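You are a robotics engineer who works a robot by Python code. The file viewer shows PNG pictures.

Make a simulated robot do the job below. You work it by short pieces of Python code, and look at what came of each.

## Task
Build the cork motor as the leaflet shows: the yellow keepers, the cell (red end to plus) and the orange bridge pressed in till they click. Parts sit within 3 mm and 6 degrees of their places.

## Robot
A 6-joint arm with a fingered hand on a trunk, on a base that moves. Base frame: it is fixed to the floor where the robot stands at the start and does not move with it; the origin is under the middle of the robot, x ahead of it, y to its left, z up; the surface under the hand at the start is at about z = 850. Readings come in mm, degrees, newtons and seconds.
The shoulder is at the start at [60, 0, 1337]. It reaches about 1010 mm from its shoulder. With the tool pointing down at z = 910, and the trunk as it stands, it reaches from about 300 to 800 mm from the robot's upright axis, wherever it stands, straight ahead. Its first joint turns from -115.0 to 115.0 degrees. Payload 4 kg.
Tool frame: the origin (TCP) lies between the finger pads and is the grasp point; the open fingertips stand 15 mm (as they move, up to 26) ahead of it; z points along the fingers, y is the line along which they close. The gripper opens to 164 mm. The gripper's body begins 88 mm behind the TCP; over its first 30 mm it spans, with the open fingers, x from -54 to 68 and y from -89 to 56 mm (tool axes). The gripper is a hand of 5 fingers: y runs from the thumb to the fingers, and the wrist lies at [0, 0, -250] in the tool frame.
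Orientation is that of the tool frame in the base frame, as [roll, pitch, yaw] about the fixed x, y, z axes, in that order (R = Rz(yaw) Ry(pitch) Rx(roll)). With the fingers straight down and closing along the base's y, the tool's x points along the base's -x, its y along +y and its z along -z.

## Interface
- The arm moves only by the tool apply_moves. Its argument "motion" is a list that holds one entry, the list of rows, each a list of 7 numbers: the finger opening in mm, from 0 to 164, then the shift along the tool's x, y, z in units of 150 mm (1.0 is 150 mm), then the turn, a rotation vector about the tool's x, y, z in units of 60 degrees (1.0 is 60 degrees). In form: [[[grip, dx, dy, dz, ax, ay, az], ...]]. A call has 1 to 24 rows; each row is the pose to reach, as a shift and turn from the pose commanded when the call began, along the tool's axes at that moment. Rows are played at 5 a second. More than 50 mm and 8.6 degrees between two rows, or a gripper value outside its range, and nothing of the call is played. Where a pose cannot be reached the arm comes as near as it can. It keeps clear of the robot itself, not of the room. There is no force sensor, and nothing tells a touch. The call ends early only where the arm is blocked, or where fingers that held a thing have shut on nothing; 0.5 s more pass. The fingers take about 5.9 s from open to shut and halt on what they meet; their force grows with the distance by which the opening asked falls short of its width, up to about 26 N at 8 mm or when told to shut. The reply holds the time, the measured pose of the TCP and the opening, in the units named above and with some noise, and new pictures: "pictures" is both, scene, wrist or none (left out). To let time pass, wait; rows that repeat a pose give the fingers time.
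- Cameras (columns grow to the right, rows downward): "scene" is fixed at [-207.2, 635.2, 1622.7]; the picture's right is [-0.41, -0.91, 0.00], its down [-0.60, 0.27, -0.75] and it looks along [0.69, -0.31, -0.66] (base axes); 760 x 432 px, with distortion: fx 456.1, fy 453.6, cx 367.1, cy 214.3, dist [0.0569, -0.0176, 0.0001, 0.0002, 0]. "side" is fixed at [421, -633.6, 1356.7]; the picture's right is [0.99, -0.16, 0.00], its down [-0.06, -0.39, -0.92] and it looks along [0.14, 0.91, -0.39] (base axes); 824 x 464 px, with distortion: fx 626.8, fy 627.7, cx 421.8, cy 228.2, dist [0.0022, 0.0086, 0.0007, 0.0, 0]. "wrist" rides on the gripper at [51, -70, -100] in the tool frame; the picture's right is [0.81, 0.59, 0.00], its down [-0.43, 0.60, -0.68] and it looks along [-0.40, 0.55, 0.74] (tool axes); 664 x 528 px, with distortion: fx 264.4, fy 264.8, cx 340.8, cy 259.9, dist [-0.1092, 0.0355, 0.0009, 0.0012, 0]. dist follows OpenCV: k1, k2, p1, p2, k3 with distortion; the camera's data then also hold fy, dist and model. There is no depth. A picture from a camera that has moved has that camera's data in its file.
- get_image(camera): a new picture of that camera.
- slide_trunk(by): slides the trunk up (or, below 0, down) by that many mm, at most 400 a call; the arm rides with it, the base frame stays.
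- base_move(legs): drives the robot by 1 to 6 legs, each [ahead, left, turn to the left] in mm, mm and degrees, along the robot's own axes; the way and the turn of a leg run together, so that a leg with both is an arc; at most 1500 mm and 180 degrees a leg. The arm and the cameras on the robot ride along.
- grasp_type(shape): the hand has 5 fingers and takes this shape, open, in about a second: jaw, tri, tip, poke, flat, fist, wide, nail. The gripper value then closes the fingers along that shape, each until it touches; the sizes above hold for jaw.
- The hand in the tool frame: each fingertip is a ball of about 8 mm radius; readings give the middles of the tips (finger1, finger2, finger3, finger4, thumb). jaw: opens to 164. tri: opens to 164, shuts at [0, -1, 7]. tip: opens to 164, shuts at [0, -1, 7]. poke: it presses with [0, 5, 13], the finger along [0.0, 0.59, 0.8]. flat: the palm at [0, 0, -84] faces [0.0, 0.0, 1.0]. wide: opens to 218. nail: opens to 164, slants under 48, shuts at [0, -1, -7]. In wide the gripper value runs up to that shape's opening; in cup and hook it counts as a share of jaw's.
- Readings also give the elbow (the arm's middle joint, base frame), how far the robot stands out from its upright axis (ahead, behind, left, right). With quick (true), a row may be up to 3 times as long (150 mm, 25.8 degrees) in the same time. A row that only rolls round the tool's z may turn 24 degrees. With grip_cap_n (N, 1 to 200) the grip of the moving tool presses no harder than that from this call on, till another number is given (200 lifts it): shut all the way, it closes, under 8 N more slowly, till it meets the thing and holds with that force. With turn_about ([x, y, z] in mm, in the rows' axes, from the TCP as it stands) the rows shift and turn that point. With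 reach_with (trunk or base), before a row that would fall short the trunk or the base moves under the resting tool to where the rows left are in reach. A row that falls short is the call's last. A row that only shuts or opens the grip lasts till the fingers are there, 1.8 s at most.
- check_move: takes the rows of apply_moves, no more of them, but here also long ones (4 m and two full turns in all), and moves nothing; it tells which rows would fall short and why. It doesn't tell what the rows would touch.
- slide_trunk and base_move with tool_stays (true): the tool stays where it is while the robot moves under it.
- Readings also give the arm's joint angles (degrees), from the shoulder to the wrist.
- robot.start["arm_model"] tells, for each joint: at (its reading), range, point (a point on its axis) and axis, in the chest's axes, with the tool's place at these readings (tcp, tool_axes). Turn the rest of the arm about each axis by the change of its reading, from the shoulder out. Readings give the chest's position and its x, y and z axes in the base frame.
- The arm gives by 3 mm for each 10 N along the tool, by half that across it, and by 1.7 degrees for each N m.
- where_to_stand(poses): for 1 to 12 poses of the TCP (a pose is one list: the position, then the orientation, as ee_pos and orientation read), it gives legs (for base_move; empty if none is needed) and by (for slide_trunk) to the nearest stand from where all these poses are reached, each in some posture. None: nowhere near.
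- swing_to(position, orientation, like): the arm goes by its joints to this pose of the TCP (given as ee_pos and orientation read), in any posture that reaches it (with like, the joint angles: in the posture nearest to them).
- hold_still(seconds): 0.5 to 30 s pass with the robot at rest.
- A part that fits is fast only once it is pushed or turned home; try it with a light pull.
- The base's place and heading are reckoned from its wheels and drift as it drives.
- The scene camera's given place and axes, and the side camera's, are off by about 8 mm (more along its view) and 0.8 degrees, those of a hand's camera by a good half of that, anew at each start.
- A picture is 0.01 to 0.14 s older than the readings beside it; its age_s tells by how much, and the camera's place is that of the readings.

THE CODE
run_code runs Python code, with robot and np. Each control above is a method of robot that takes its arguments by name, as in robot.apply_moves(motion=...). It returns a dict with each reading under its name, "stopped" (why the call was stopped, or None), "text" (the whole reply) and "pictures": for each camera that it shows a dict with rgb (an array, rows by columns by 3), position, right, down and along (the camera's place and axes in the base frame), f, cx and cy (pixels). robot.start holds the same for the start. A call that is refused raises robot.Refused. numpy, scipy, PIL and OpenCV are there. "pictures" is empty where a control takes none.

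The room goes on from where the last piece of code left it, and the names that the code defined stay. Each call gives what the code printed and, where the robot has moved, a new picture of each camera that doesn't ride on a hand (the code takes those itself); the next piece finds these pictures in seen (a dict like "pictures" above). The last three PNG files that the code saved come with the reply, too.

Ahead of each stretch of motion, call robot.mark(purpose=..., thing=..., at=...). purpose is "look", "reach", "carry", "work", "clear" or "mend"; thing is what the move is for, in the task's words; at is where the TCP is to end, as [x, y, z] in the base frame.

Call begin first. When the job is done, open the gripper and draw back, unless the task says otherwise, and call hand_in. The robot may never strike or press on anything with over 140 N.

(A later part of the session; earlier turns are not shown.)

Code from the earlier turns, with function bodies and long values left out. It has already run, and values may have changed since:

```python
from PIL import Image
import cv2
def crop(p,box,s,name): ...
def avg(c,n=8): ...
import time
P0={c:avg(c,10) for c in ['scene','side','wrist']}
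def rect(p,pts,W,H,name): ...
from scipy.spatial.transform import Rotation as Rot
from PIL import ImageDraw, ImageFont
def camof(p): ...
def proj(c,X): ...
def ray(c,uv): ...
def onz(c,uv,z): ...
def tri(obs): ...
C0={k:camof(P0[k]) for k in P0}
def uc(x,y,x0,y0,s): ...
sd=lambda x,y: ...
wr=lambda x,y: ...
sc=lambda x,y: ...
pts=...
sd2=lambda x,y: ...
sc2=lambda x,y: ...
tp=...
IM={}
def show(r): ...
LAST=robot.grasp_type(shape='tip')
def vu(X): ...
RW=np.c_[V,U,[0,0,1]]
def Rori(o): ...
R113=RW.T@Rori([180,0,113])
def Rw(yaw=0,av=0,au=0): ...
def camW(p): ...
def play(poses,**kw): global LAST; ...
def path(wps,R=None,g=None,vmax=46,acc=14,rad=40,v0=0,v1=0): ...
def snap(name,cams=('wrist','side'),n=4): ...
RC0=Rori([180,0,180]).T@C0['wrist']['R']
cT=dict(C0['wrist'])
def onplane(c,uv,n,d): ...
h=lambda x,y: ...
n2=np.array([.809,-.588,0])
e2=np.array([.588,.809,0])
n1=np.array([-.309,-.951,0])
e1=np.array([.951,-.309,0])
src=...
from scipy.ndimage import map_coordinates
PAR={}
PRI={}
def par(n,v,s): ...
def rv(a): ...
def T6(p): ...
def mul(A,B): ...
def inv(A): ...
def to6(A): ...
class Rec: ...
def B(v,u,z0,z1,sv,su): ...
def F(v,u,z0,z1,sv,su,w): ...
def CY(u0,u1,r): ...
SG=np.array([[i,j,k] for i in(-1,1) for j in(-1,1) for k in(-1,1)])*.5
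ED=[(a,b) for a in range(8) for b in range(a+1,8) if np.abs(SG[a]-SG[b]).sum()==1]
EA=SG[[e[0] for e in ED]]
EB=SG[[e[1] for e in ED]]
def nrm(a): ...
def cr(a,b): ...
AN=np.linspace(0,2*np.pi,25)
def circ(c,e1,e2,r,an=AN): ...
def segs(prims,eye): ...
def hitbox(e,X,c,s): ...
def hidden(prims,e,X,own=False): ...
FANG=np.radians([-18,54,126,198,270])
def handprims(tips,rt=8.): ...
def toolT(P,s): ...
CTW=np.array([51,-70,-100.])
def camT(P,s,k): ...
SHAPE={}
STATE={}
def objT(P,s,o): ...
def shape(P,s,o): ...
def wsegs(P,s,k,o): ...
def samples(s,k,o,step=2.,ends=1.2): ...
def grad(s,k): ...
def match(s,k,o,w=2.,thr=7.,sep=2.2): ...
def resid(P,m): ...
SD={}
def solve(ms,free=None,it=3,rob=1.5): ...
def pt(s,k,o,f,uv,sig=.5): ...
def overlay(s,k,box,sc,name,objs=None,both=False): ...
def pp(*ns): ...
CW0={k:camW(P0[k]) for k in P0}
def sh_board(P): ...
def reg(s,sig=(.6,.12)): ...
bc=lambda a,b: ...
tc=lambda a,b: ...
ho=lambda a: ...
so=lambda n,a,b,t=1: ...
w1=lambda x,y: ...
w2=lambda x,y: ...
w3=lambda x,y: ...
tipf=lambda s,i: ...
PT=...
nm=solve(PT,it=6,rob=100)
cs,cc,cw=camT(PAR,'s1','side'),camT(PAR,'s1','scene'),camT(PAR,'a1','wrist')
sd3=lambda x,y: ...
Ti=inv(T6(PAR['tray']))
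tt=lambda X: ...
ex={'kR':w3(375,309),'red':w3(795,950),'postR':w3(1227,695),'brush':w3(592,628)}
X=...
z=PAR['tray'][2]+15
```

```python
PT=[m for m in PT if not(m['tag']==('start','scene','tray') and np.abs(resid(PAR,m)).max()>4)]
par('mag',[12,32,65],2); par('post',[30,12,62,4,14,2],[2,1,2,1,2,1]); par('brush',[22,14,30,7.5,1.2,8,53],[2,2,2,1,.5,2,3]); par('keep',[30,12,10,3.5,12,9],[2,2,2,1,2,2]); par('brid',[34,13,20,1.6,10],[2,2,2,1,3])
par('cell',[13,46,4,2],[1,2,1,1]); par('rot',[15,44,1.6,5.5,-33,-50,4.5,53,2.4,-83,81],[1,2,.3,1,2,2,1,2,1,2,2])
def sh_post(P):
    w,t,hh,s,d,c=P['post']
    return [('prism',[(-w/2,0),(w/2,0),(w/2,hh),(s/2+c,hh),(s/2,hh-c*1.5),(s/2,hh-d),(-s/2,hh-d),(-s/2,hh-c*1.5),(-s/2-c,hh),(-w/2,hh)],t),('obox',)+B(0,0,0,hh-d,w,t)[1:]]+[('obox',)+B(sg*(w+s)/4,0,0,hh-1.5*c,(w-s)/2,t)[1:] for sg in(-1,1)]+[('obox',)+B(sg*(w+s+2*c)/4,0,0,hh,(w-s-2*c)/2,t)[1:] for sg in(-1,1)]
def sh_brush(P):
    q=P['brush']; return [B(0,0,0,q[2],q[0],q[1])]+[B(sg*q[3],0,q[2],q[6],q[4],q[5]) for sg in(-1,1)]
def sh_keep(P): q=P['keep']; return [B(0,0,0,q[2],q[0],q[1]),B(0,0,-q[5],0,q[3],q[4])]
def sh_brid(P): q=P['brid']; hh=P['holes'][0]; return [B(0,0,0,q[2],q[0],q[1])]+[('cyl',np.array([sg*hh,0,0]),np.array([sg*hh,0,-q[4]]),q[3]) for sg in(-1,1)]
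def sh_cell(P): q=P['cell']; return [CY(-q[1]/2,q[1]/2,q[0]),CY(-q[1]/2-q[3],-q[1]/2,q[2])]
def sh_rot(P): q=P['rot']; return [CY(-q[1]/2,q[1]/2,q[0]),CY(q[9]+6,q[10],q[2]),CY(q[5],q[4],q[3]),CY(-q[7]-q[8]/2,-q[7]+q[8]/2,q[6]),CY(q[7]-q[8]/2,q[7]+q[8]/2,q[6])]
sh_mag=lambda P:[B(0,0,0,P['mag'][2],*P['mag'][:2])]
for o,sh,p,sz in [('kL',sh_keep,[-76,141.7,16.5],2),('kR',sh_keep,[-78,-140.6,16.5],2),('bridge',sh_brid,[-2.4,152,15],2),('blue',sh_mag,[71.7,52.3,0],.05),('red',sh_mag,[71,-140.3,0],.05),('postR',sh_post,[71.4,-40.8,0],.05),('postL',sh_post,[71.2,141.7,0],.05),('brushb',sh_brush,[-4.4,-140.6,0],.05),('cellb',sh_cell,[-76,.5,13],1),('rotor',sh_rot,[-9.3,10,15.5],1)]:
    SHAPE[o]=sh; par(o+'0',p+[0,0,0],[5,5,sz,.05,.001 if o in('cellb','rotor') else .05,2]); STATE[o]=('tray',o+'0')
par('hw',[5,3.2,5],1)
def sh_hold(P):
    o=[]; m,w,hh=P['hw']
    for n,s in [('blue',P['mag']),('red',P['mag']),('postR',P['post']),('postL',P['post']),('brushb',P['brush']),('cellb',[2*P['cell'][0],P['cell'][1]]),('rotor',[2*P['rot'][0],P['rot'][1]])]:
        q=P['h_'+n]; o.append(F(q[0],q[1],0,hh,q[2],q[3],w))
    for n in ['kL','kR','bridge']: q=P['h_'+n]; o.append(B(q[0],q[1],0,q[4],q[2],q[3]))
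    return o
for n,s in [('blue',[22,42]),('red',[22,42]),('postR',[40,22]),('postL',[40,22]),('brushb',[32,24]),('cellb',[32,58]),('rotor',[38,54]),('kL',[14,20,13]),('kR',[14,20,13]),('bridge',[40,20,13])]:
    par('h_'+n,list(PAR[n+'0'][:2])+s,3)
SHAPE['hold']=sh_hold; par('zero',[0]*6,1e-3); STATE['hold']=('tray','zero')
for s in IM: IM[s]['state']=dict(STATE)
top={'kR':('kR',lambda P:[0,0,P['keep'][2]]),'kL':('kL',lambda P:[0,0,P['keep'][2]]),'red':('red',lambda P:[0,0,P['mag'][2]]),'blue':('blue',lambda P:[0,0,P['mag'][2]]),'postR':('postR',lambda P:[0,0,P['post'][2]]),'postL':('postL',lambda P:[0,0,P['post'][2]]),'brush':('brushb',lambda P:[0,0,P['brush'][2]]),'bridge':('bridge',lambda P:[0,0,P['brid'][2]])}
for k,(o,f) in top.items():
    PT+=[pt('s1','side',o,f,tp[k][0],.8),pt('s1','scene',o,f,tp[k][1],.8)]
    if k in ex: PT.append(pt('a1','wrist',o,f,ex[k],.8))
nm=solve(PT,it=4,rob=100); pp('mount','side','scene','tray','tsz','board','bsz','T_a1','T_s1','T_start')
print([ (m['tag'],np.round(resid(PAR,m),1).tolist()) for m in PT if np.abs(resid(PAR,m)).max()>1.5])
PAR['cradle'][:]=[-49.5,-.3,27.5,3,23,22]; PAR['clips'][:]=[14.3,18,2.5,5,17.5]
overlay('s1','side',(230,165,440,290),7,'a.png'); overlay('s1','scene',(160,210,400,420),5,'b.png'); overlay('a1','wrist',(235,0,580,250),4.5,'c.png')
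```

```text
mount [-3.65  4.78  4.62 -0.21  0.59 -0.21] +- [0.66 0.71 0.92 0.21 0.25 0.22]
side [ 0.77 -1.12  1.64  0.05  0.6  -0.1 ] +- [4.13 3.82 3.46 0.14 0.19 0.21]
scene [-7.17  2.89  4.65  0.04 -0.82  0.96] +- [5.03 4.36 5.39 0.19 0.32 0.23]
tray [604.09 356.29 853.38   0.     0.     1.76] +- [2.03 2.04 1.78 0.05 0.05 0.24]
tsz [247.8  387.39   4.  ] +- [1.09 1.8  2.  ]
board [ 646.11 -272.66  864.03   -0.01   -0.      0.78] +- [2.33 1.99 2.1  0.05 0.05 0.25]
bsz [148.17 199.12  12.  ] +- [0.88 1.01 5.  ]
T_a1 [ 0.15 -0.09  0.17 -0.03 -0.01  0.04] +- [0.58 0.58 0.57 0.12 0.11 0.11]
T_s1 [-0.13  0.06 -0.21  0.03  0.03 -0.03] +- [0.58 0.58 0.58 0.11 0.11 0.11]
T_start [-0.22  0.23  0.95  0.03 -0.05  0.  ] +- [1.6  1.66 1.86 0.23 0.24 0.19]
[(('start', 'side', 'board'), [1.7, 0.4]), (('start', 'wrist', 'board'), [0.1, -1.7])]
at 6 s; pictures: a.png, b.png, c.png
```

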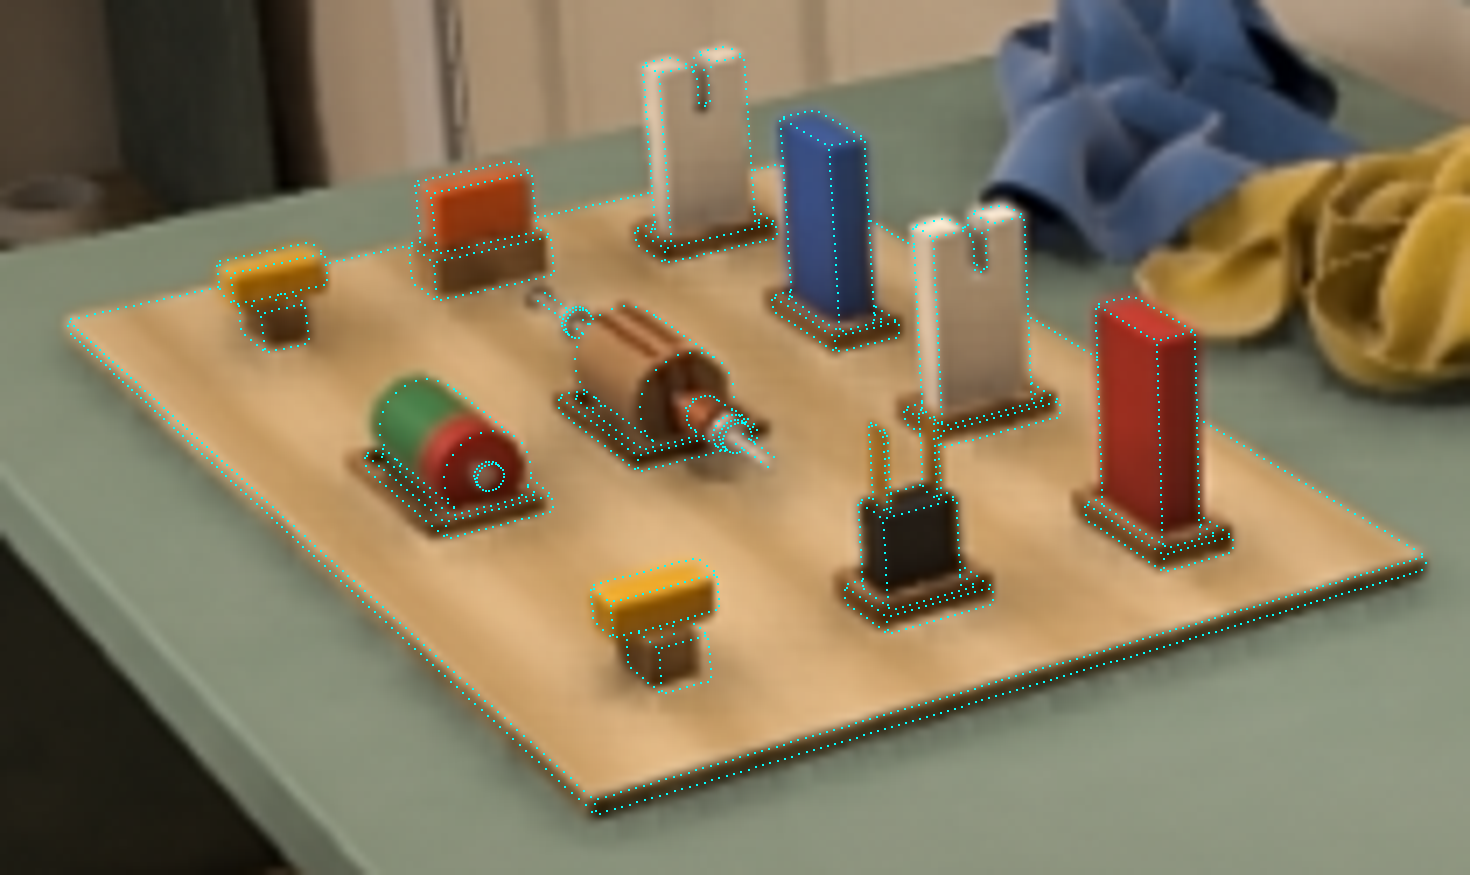

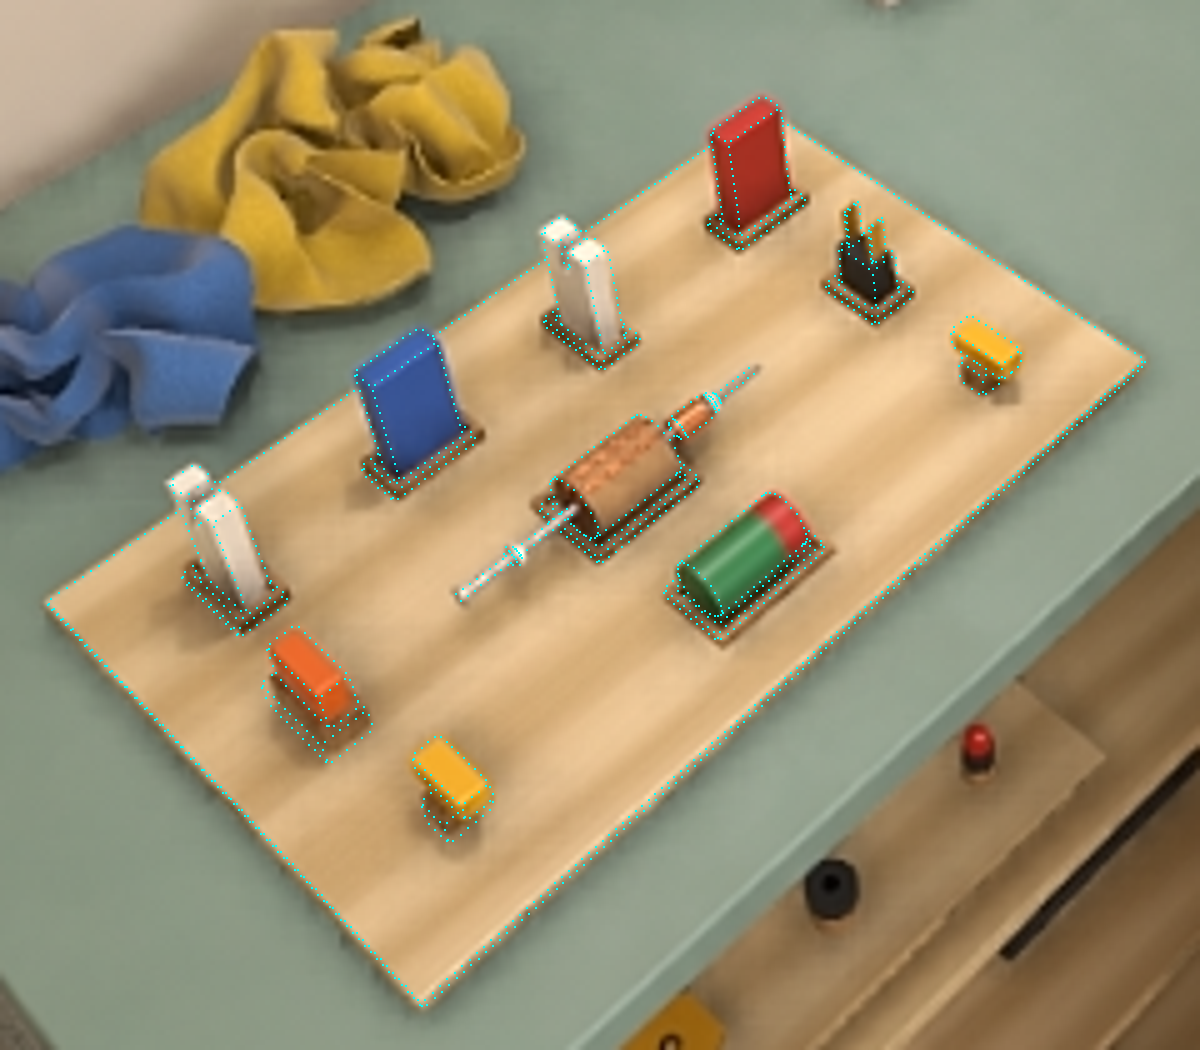

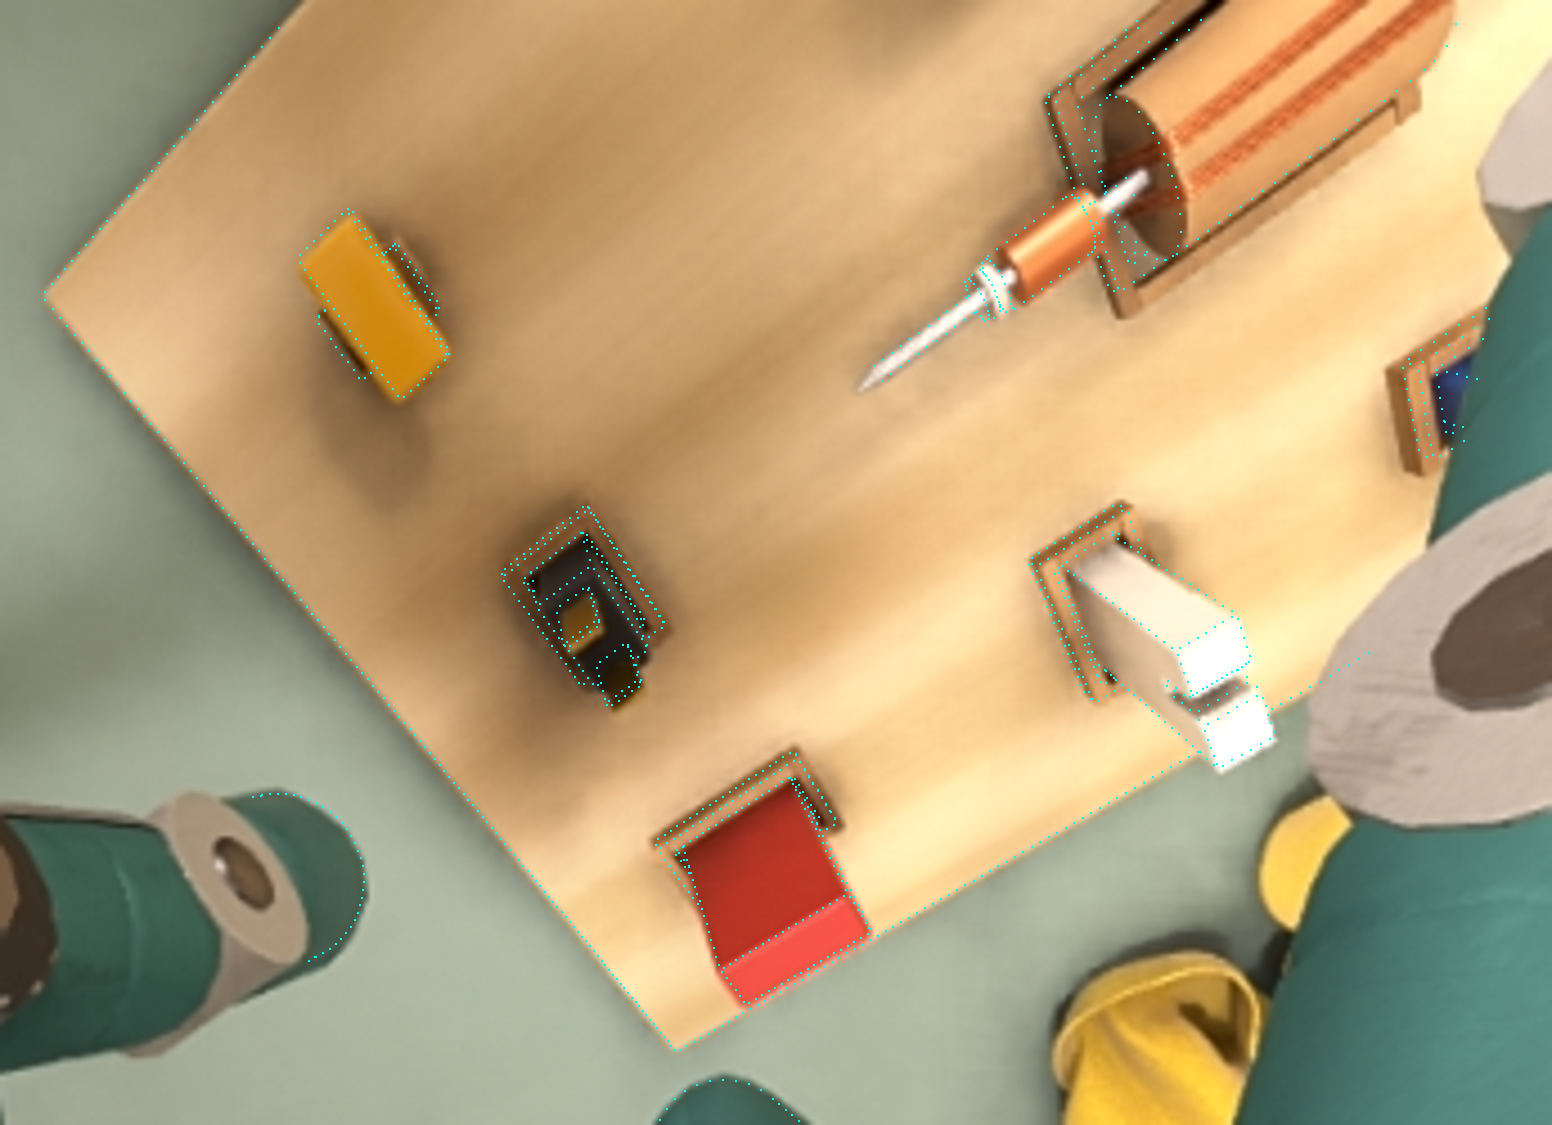

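```python
par('camoff',[0]*6,[.6]*3+[.3]*3)
def reading(s):
    r=IM[s]['r']; pm=RW.T@np.array(r['ee_pos']); Rm=RW.T@Rori(r['orientation']); c=camW(IM[s]['wrist'])
    def fn(P):
        R,t=toolT(P,s); m=P['camoff']; Rc,tc_=mul((R,t),(rv(m[3:])@RC0,CTW+m[:3]))
        return np.r_[(t-pm)/.9,np.degrees(Rot.from_matrix(R@Rm.T).as_rotvec())/.15,(tc_-c['t'])/.9,np.degrees(Rot.from_matrix(Rc@c['R'].T).as_rotvec())/.15]
    return dict(fn=fn,tag=(s,'read'))
VIEWS={}  # (snap,cam)->objs
MS={}
def addview(s,k,objs=None): VIEWS[(s,k)]=objs or list(IM[s]['state'])+['hand']
def rematch(keys,w):
    for (s,k) in keys:
        for kk in [q for q in MS if q[:2]==(s,k)]: del MS[kk]
        for o in VIEWS[(s,k)]:
            m=match(s,k,o,w)
            if m: MS[(s,k,o)]=m
def refine(keys=None,ws=(2,1.5),free=None,extra=(),only=False):
    keys=keys or list(VIEWS)
    for w in ws:
        rematch(keys,w)
        ms=[m for q,m in MS.items() if not only or q[:2] in keys]
        solve(ms+[reading(s) for s in set(m['s'] for m in ms)]+list(extra),free=free,it=3,rob=w*.3)
def rep(keys):
    for q,m in MS.items():
        if q[:2] in keys: r=resid(PAR,m)*m['sig']; print(q,len(r),'%.2f'%np.median(np.abs(r)),end='; ')
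    print()
addview('start','wrist'); addview('s1','wrist'); addview('a1','wrist'); addview('s1','side'); addview('s1','scene'); addview('a1','side',['hand']); addview('a1','scene',['hand']); addview('start','side',['hand']); addview('start','scene',['hand'])
t0=time.time(); refine(ws=(2,1.5,1.2),extra=PT); print(time.time()-t0)
pp(*[n for n in PAR if not n.startswith('h_')]); rep(list(VIEWS))
```

```text
7.045629024505615
Kscene [-0.04  0.11 -0.11] +- [0.14 0.29 0.29]
Kside [-0.15 -0.15 -0.03] +- [0.12 0.29 0.3 ]
Kwrist [-0.16 -0.25 -0.28] +- [0.07 0.21 0.25]
side [ 1.71  3.06  1.76  0.08  0.65 -0.2 ] +- [1.   1.13 0.8  0.05 0.05 0.07]
scene [-5.77  1.77  5.2  -0.04 -0.82  0.89] +- [1.34 1.4  1.32 0.06 0.07 0.07]
mount [-2.35  3.88  4.17 -0.2   0.37 -0.07] +- [0.12 0.14 0.16 0.06 0.06 0.04]
glob [ 0.23 -0.48  0.7   0.04  0.11  0.1 ] +- [0.56 0.55 0.56 0.08 0.08 0.08]
rtip [8.51] +- [0.04]
board [ 643.97 -272.9   867.74   -0.02    0.02    0.61] +- [0.59 0.51 0.55 0.04 0.05 0.08]
bsz [147.96 198.48  12.98] +- [0.26 0.26 0.25]
sRed [-1.13  0.06 20.45 40.15 11.09] +- [0.15 0.15 0.18 0.22 0.2 ]
sBlue [52.62  0.16 20.37 40.22 10.86] +- [0.17 0.16 0.2  0.2  0.2 ]
sL [25.74 59.89 36.31 18.22 13.07] +- [0.17 0.14 0.21 0.17 0.2 ]
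sR [ 25.69 -59.55  36.19  18.68  13.5 ] +- [0.19 0.17 0.25 0.25 0.23]
sB [ 25.78 -38.5   30.28  20.09   8.91] +- [0.17 0.29 0.22 0.53 0.22]
wall [2.71] +- [0.12]
white [-42.11  75.95  37.74  17.94  13.53] +- [0.17 0.14 0.19 0.16 0.18]
holes [9.4 2.2] +- [0.3 1. ]
cradle [-48.12   0.19  27.33   3.47  23.21  20.24] +- [0.15 0.11 0.07 0.13 0.18 0.18]
clips [14.86 18.95  2.12  5.69 16.75] +- [0.1  0.06 0.26 0.11 0.2 ]
bed [16.76  3.11] +- [0.41 0.28]
tray [603.26 355.08 857.01  -0.05  -0.02   1.6 ] +- [0.66 0.61 0.58 0.04 0.04 0.07]
tsz [247.26 387.21   1.05] +- [0.32 0.45 0.28]
T_start [ 0.61  0.91 -0.82  0.16 -0.   -0.02] +- [0.5  0.49 0.46 0.08 0.08 0.08]
T_s1 [-0.14  0.69 -1.07  0.08  0.09 -0.03] +- [0.44 0.45 0.43 0.08 0.08 0.07]
T_a1 [ 0.15 -0.8   1.22 -0.08 -0.02  0.1 ] +- [0.45 0.45 0.43 0.08 0.08 0.08]
mag [12.78 33.37 62.88] +- [0.16 0.16 0.18]
post [30.13 11.98 61.55  4.67 14.95  1.67] +- [0.22 0.1  0.18 0.2  0.39 0.13]
brush [23.19 12.92 29.07  7.76  0.57  8.39 52.11] +- [0.22 0.17 0.22 0.08 0.16 0.18 0.27]
keep [29.05 13.32  9.93  3.5  12.    9.  ] +- [0.16 0.22 0.26 1.   2.   2.  ]
brid [31.13 12.26 19.7   1.6  10.  ] +- [0.46 0.34 0.55 1.   3.  ]
cell [12.77 48.32  3.76  1.22] +- [0.09 0.2  0.09 0.34]
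rot [ 14.87  41.91   1.28   5.89 -31.55 -50.6    3.68  52.23   1.85 -83.    81.  ] +- [0.05 0.14 0.11 0.07 0.17 0.14 0.16 0.27 0.43 2.   2.  ]
kL0 [-74.29 139.68  14.6    0.    -0.     0.39] +- [0.31 0.31 0.34 0.05 0.05 1.18]
kR0 [ -79.09 -139.57   14.61    0.     -0.      0.58] +- [0.17 0.23 0.27 0.05 0.05 0.65]
bridge0 [ -2.26 148.96  13.37   0.    -0.     0.22] +- [0.32 0.25 0.5  0.05 0.05 0.98]
blue0 [70.67 49.85 -0.   -0.   -0.01 -0.05] +- [0.26 0.24 0.05 0.05 0.05 0.68]
red0 [  70.41 -139.29   -0.     -0.     -0.01   -0.34] +- [0.19 0.23 0.05 0.05 0.05 0.43]
postR0 [ 70.62 -39.92   0.     0.    -0.01   0.06] +- [0.19 0.18 0.05 0.05 0.05 0.32]
postL0 [ 71.01 139.17  -0.     0.    -0.    -0.76] +- [0.33 0.23 0.05 0.05 0.05 0.68]
brushb0 [  -4.22 -139.24   -0.     -0.      0.     -0.01] +- [0.15 0.21 0.05 0.05 0.05 0.42]
cellb0 [-76.96   0.71  13.28  -0.     0.    -0.1 ] +- [0.18 0.18 0.17 0.05 0.   0.21]
rotor0 [-9.57  9.9  15.14  0.01  0.   -0.03] +- [0.16 0.15 0.15 0.05 0.   0.1 ]
hw [5.   3.75 6.88] +- [1.   0.07 0.13]
zero [0. 0. 0. 0. 0. 0.] +- [0. 0. 0. 0. 0. 0.]
camoff [-0.12 -0.   -0.18  0.01 -0.08 -0.04] +- [0.45 0.45 0.46 0.09 0.09 0.1 ]
('start', 'wrist', 'board') 348 0.13; ('start', 'wrist', 'tray') 86 0.21; ('start', 'wrist', 'red') 32 0.15; ('start', 'wrist', 'postR') 2 0.55; ('start', 'wrist', 'brushb') 3 0.17; ('start', 'wrist', 'hold') 15 0.21; ('start', 'wrist', 'hand') 43 0.30; ('s1', 'wrist', 'board') 307 0.11; ('s1', 'wrist', 'tray') 112 0.22; ('s1', 'wrist', 'kR') 16 0.12; ('s1', 'wrist', 'red') 37 0.14; ('s1', 'wrist', 'postR') 3 0.62; ('s1', 'wrist', 'brushb') 16 0.23; ('s1', 'wrist', 'hold') 23 0.20; ('s1', 'wrist', 'hand') 39 0.26; ('a1', 'wrist', 'tray') 64 0.21; ('a1', 'wrist', 'kR') 25 0.11; ('a1', 'wrist', 'blue') 2 0.41; ('a1', 'wrist',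 'red') 50 0.12; ('a1', 'wrist', 'postR') 80 0.26; ('a1', 'wrist', 'brushb') 54 0.18; ('a1', 'wrist', 'rotor') 89 0.13; ('a1', 'wrist', 'hold') 266 0.15; ('a1', 'wrist', 'hand') 53 0.40; ('s1', 'side', 'board') 447 0.15; ('s1', 'side', 'tray') 119 0.14; ('s1', 'side', 'kL') 20 0.24; ('s1', 'side', 'kR') 24 0.13; ('s1', 'side', 'bridge') 13 0.27; ('s1', 'side', 'blue') 40 0.15; ('s1', 'side', 'red') 48 0.11; ('s1', 'side', 'postR') 45 0.17; ('s1', 'side', 'postL') 20 0.31; ('s1', 'side', 'brushb') 38 0.16; ('s1', 'side', 'cellb') 70 0.12; ('s1', 'side', 'rotor') 69 0.17; ('s1', 'side', 'hold') 129 0.19; ('s1', 'side', 'hand') 90 0.29; ('s1', 'scene', 'board') 200 0.17; ('s1', 'scene', 'tray') 227 0.12; ('s1', 'scene', 'kL') 12 0.05; ('s1', 'scene', 'kR') 18 0.14; ('s1', 'scene', 'bridge') 16 0.11; ('s1', 'scene', 'blue') 35 0.13; ('s1', 'scene', 'red') 33 0.13; ('s1', 'scene', 'postR') 35 0.21; ('s1', 'scene', 'postL') 26 0.15; ('s1', 'scene', 'brushb') 29 0.14; ('s1', 'scene', 'cellb') 47 0.13; ('s1', 'scene', 'rotor') 52 0.13; ('s1', 'scene', 'hold') 71 0.21; ('s1', 'scene', 'hand') 76 0.25; ('a1', 'side', 'hand') 60 0.50; ('a1', 'scene', 'hand') 83 0.28; ('start', 'side', 'hand') 80 0.27; ('start', 'scene', 'hand') 78 0.40;
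at 6 s; pictures: none, as the robot has not moved
```

```python
PAR['tsz'][2]=4; PRI['tsz'][1][2]=.1
refine(ws=(1.5,1.2),extra=PT)
pp('mount','side','board','tray','tsz','hw','mag','post','brush','rtip','glob','T_a1','T_s1')
overlay('a1','wrist',(250,160,450,330),7,'a.png'); overlay('start','side',(310,90,530,210),7,'b.png',objs=['hand']); overlay('a1','side',(290,110,400,185),12,'c.png',objs=['hand'])
```

```text
mount [-2.31  3.8   4.02 -0.21  0.42 -0.08] +- [0.12 0.14 0.15 0.06 0.06 0.04]
side [ 2.43  3.47  1.35  0.1   0.67 -0.17] +- [0.99 1.13 0.8  0.05 0.05 0.07]
board [ 643.57 -272.88  868.18   -0.02    0.02    0.63] +- [0.58 0.51 0.54 0.04 0.05 0.08]
tray [602.96 355.21 857.54  -0.05  -0.02   1.59] +- [0.67 0.61 0.58 0.04 0.04 0.08]
tsz [247.   387.05   3.99] +- [0.32 0.44 0.1 ]
hw [5.   3.71 6.94] +- [1.   0.07 0.12]
mag [12.82 33.44 62.52] +- [0.16 0.16 0.18]
post [30.15 12.01 61.25  4.67 14.95  1.66] +- [0.22 0.1  0.18 0.2  0.4  0.13]
brush [23.04 12.98 28.85  7.84  0.52  8.3  51.85] +- [0.22 0.17 0.23 0.1  0.2  0.17 0.28]
rtip [8.52] +- [0.04]
glob [ 0.19 -0.61  0.76  0.03  0.11  0.1 ] +- [0.56 0.55 0.56 0.08 0.08 0.08]
T_a1 [ 0.07 -0.91  1.26 -0.09 -0.01  0.08] +- [0.45 0.45 0.43 0.08 0.08 0.08]
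T_s1 [-0.07  0.76 -1.1   0.09  0.08 -0.01] +- [0.44 0.44 0.43 0.08 0.08 0.07]
at 6 s; pictures: a.png, b.png, c.png
```

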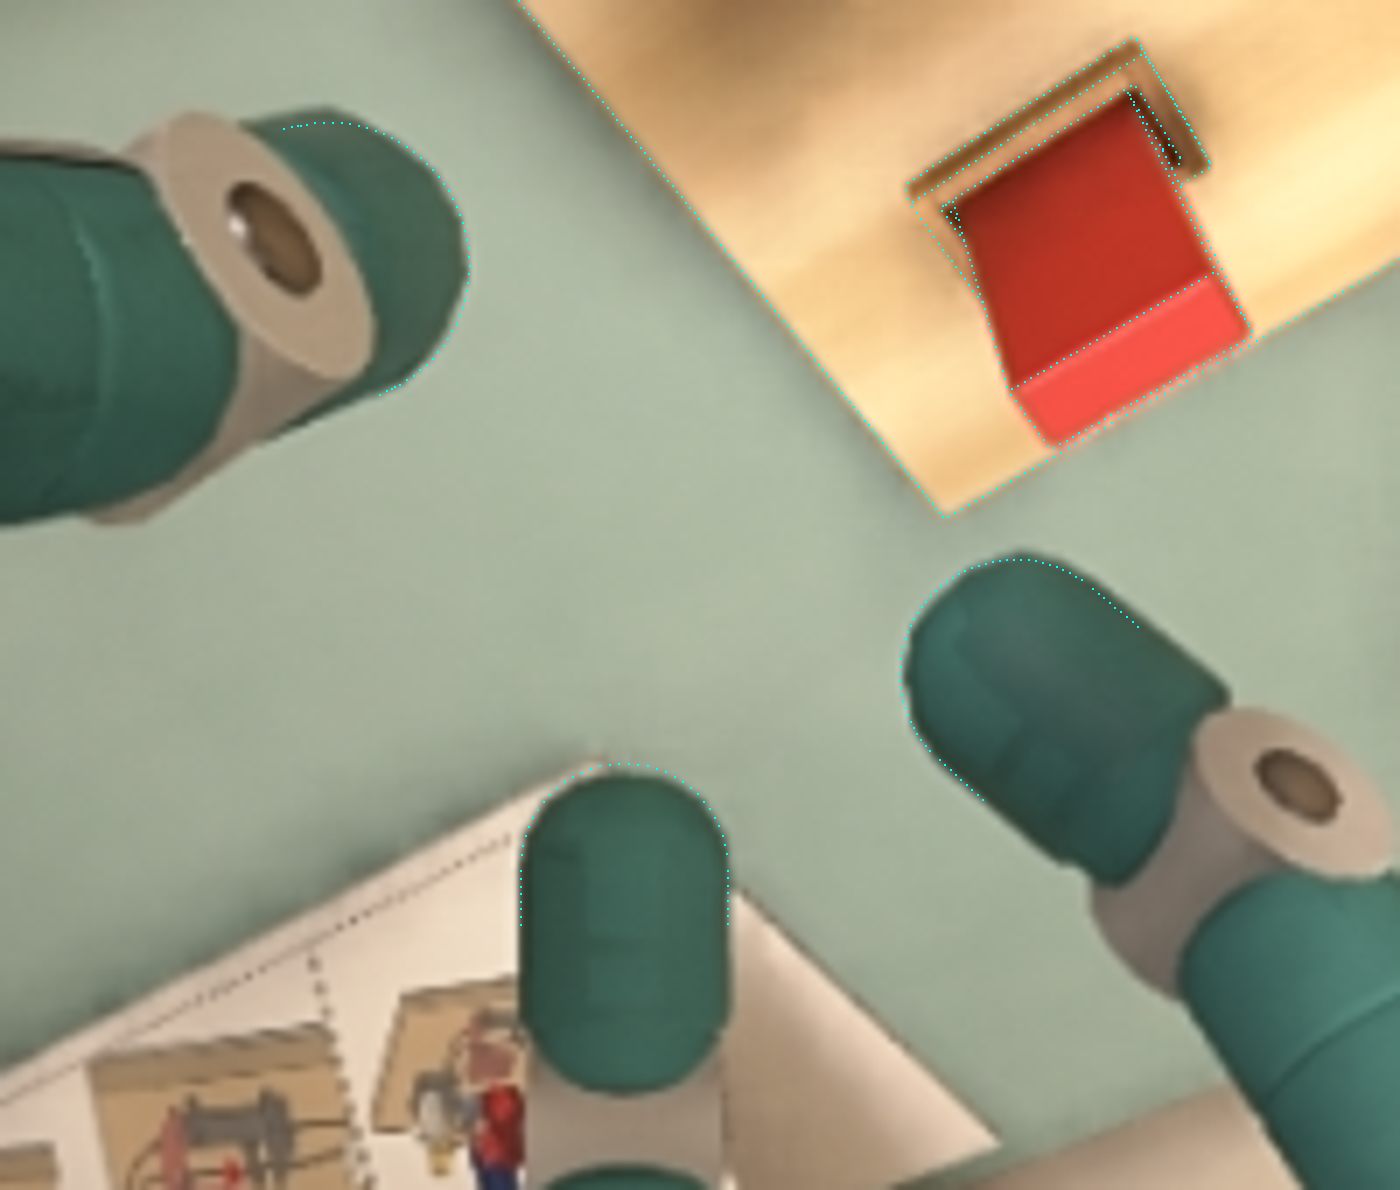

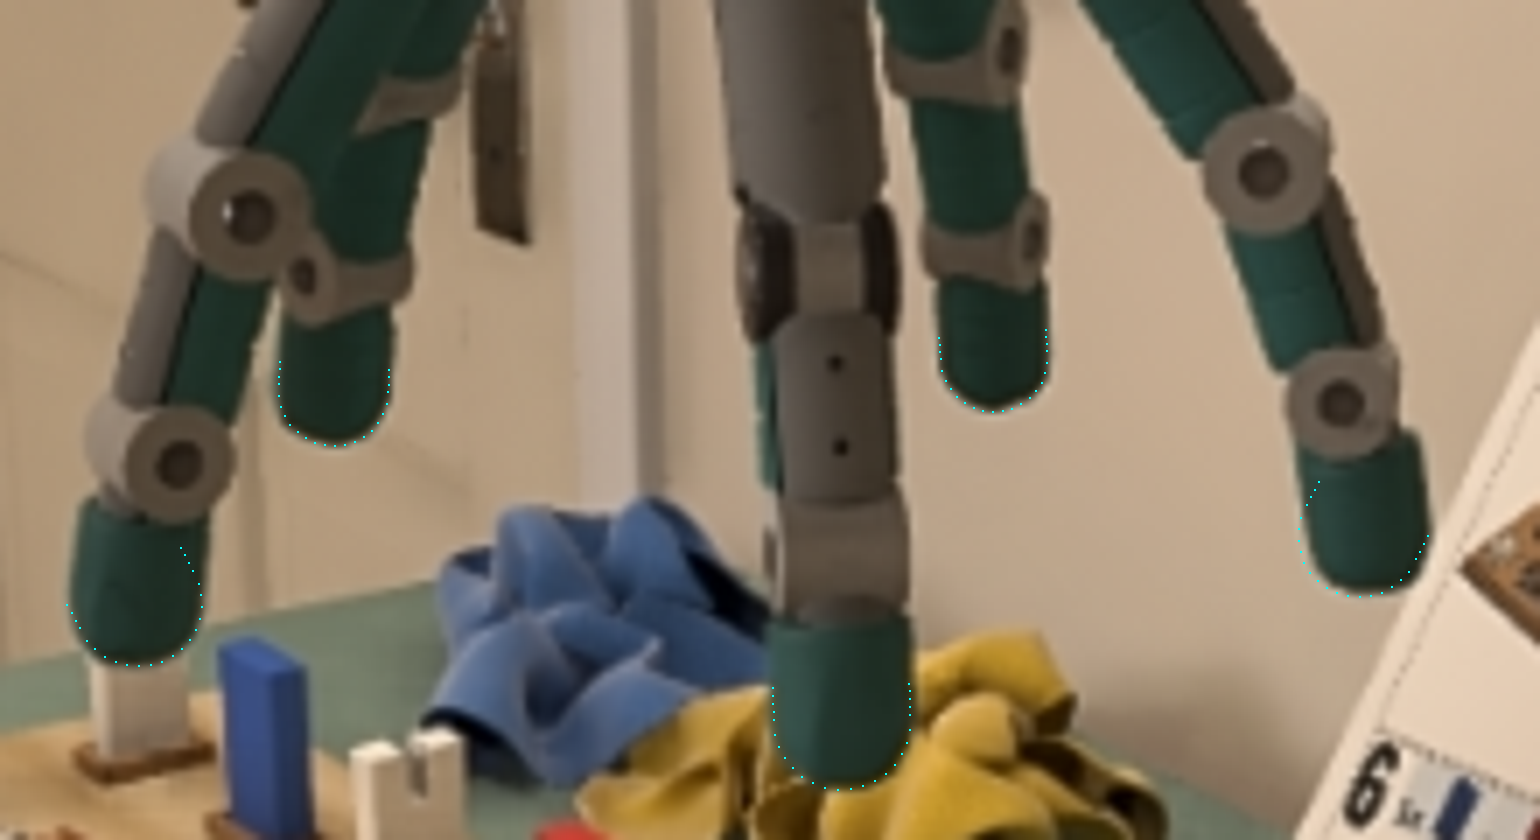

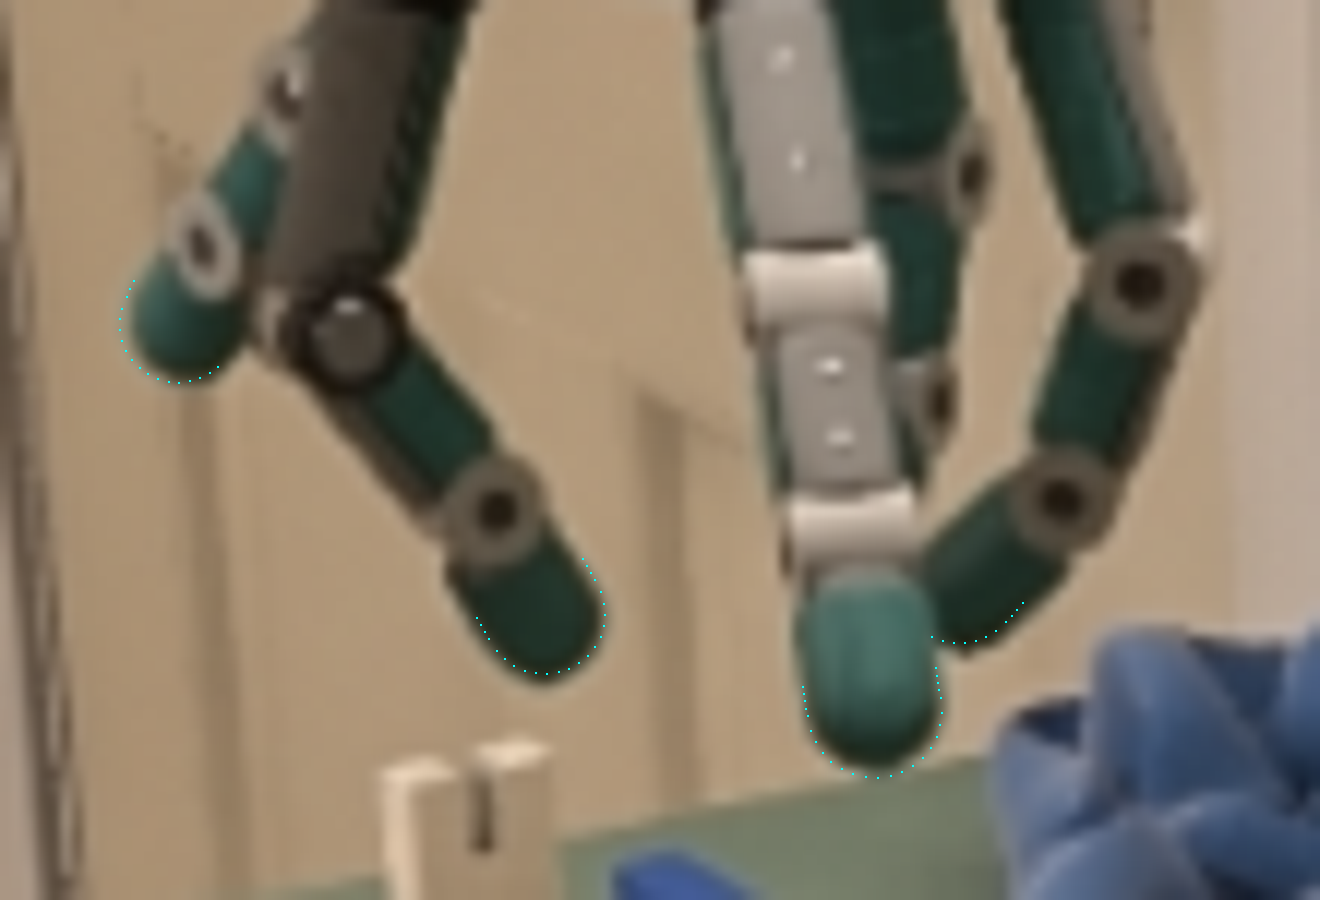

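```python
def shape(P,s,o): return handprims(np.array(IM[s]['r']['fingertips'])+P['F_'+s].reshape(5,3),P['rtip'][0]) if o=='hand' else SHAPE[o](P)
def reg(s,sig=(.8,.12)):
    IM[s]['state']=dict(STATE); par('T_'+s,[0]*6,[sig[0]]*3+[sig[1]]*3); par('F_'+s,[0]*15,.7)
for s in IM: par('F_'+s,[0]*15,.7)
refine(ws=(2,1.5),extra=PT)
pp('mount','side','board','tray','mag','post','brush','rtip','glob','T_a1','T_s1','F_a1','F_s1','F_start')
def where(o,s=None):
    s=s or list(IM)[-1]; return to6(objT(PAR,s,o))
b=where('brushb'); print(b)
def mark(p,t,at): robot.mark(purpose=p,thing=t,at=np.round(RW@np.array(at,float),1).tolist())
play(path([[b[0]+.7,b[1]+1.3,940]],R=Rw(b[5]-.15),g=38))
s=snap('a2',('wrist','side','scene')); reg('a2'); addview('a2','wrist'); addview('a2','side',['hand']); addview('a2','scene',['hand'])
refine([('a2','wrist')],ws=(4,2),free=['T_a2','F_a2'],only=True)
refine(ws=(2,1.5,1.2),extra=PT)
pp('mount','side','board','tray','mag','post','brush','rtip','glob','T_a1','T_s1','T_a2','F_a2','Kwrist'); print(where('brushb'))
overlay('a2','wrist',(200,60,540,340),4.5,'a.png')
```

```text
mount [-2.21  2.84  3.53 -0.35  0.41 -0.15] +- [0.26 0.28 0.3  0.08 0.08 0.09]
side [ 1.55  0.51  1.37  0.15  0.65 -0.12] +- [1.29 1.47 0.89 0.05 0.06 0.08]
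board [ 644.17 -273.33  867.13   -0.01    0.02    0.66] +- [0.64 0.58 0.64 0.04 0.05 0.1 ]
tray [602.71 356.31 857.14  -0.03  -0.03   1.64] +- [0.76 0.71 0.65 0.04 0.04 0.09]
mag [12.79 33.63 62.55] +- [0.16 0.15 0.19]
post [30.23 12.01 61.35  4.7  14.85  1.69] +- [0.21 0.1  0.18 0.2  0.36 0.13]
brush [22.97 13.09 28.93  7.82  0.53  8.16 51.78] +- [0.21 0.17 0.23 0.09 0.18 0.17 0.27]
rtip [8.92] +- [0.05]
glob [ 0.16 -0.48  0.65  0.01  0.12  0.09] +- [0.56 0.56 0.56 0.08 0.09 0.09]
T_a1 [ 0.08 -0.5   1.08 -0.04  0.    0.1 ] +- [0.47 0.47 0.44 0.09 0.09 0.08]
T_s1 [-0.08  0.39 -0.95  0.04  0.07 -0.03] +- [0.46 0.46 0.44 0.08 0.08 0.08]
F_a1 [-0.39  1.14 -0.48  0.54  0.33 -0.07 -0.87  0.86 -0.06  0.63  0.14 -1.05 -0.47 -1.01  0.16] +- [0.43 0.41 0.4  0.24 0.42 0.52 0.26 0.3  0.35 0.42 0.36 0.37 0.22 0.23 0.34]
F_s1 [-0.26  0.03 -0.72  0.31  0.75 -0.18 -0.36  0.83 -0.29  0.03  0.15  0.15 -0.23 -0.4   0.1 ] +- [0.34 0.46 0.33 0.24 0.34 0.3  0.27 0.33 0.3  0.35 0.46 0.34 0.25 0.26 0.31]
F_start [ 0.33  0.19  0.39  0.39  0.45 -0.11 -0.34  0.73 -0.25 -1.73  0.33  0.12 -0.26 -0.28  0.43] +- [0.24 0.27 0.33 0.26 0.37 0.31 0.27 0.33 0.3  0.33 0.48 0.33 0.25 0.25 0.31]
[602.73 216.42 857.21  -0.04  -0.02   1.25]
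t 7.7 rows 6 stop None cmd [603.43 217.72 940.  ] meas-cmd [-1.29 -2.05 -1.7 ] rot [ 0.1  0.1 -0. ] open 37.1
  tips [[109.2, -35.6, -6.6], [16.6, 22.0, 7.0], [-14.9, 20.9, 6.5], [-109.0, -35.2, -6.6], [-0.4, -27.1, 6.9]]
  cam in cmd frame [ 48.11 -70.05 -99.9 ] [ 0.01  0.03 -0.09]
mount [-1.97  2.66  3.18 -0.35  0.43 -0.12] +- [0.23 0.25 0.26 0.08 0.07 0.08]
side [ 0.77 -0.78  1.81  0.12  0.7  -0.13] +- [1.18 1.38 0.86 0.04 0.05 0.07]
board [ 643.97 -273.86  865.93   -0.02    0.02    0.59] +- [0.6  0.52 0.55 0.04 0.04 0.09]
tray [602.41 356.32 855.92  -0.04  -0.01   1.65] +- [0.6  0.56 0.53 0.04 0.04 0.08]
mag [12.84 33.65 62.71] +- [0.16 0.13 0.18]
post [30.22 12.01 61.46  4.68 14.93  1.68] +- [0.23 0.1  0.18 0.21 0.4  0.13]
brush [23.09 13.09 29.03  7.94  0.36  8.53 51.56] +- [0.19 0.13 0.21 0.07 0.14 0.13 0.26]
rtip [9.02] +- [0.04]
glob [-0.08 -0.8   0.14  0.02  0.1   0.04] +- [0.5  0.5  0.51 0.07 0.08 0.08]
T_a1 [ 0.21 -0.04  0.72 -0.18  0.04  0.15] +- [0.4  0.4  0.38 0.07 0.07 0.07]
T_s1 [ 0.13  0.54 -0.93  0.01  0.1   0.05] +- [0.43 0.43 0.4  0.08 0.08 0.06]
T_a2 [-0.69 -1.17  0.45  0.18 -0.09 -0.17] +- [0.42 0.42 0.41 0.07 0.08 0.06]
F_a2 [-0.24 -0.84  0.57  0.08  0.54 -0.46 -0.95  0.62 -0.68 -0.27 -0.91  0.16  0.09 -0.33  0.81] +- [0.28 0.37 0.38 0.25 0.41 0.53 0.32 0.4  0.51 0.41 0.36 0.37 0.23 0.24 0.39]
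Kwrist [-0.   -0.18  0.08] +- [0.08 0.21 0.24]
[602.37 216.49 856.    -0.05   0.     1.37]
at 8 s; pictures: scene, side, a.png
```

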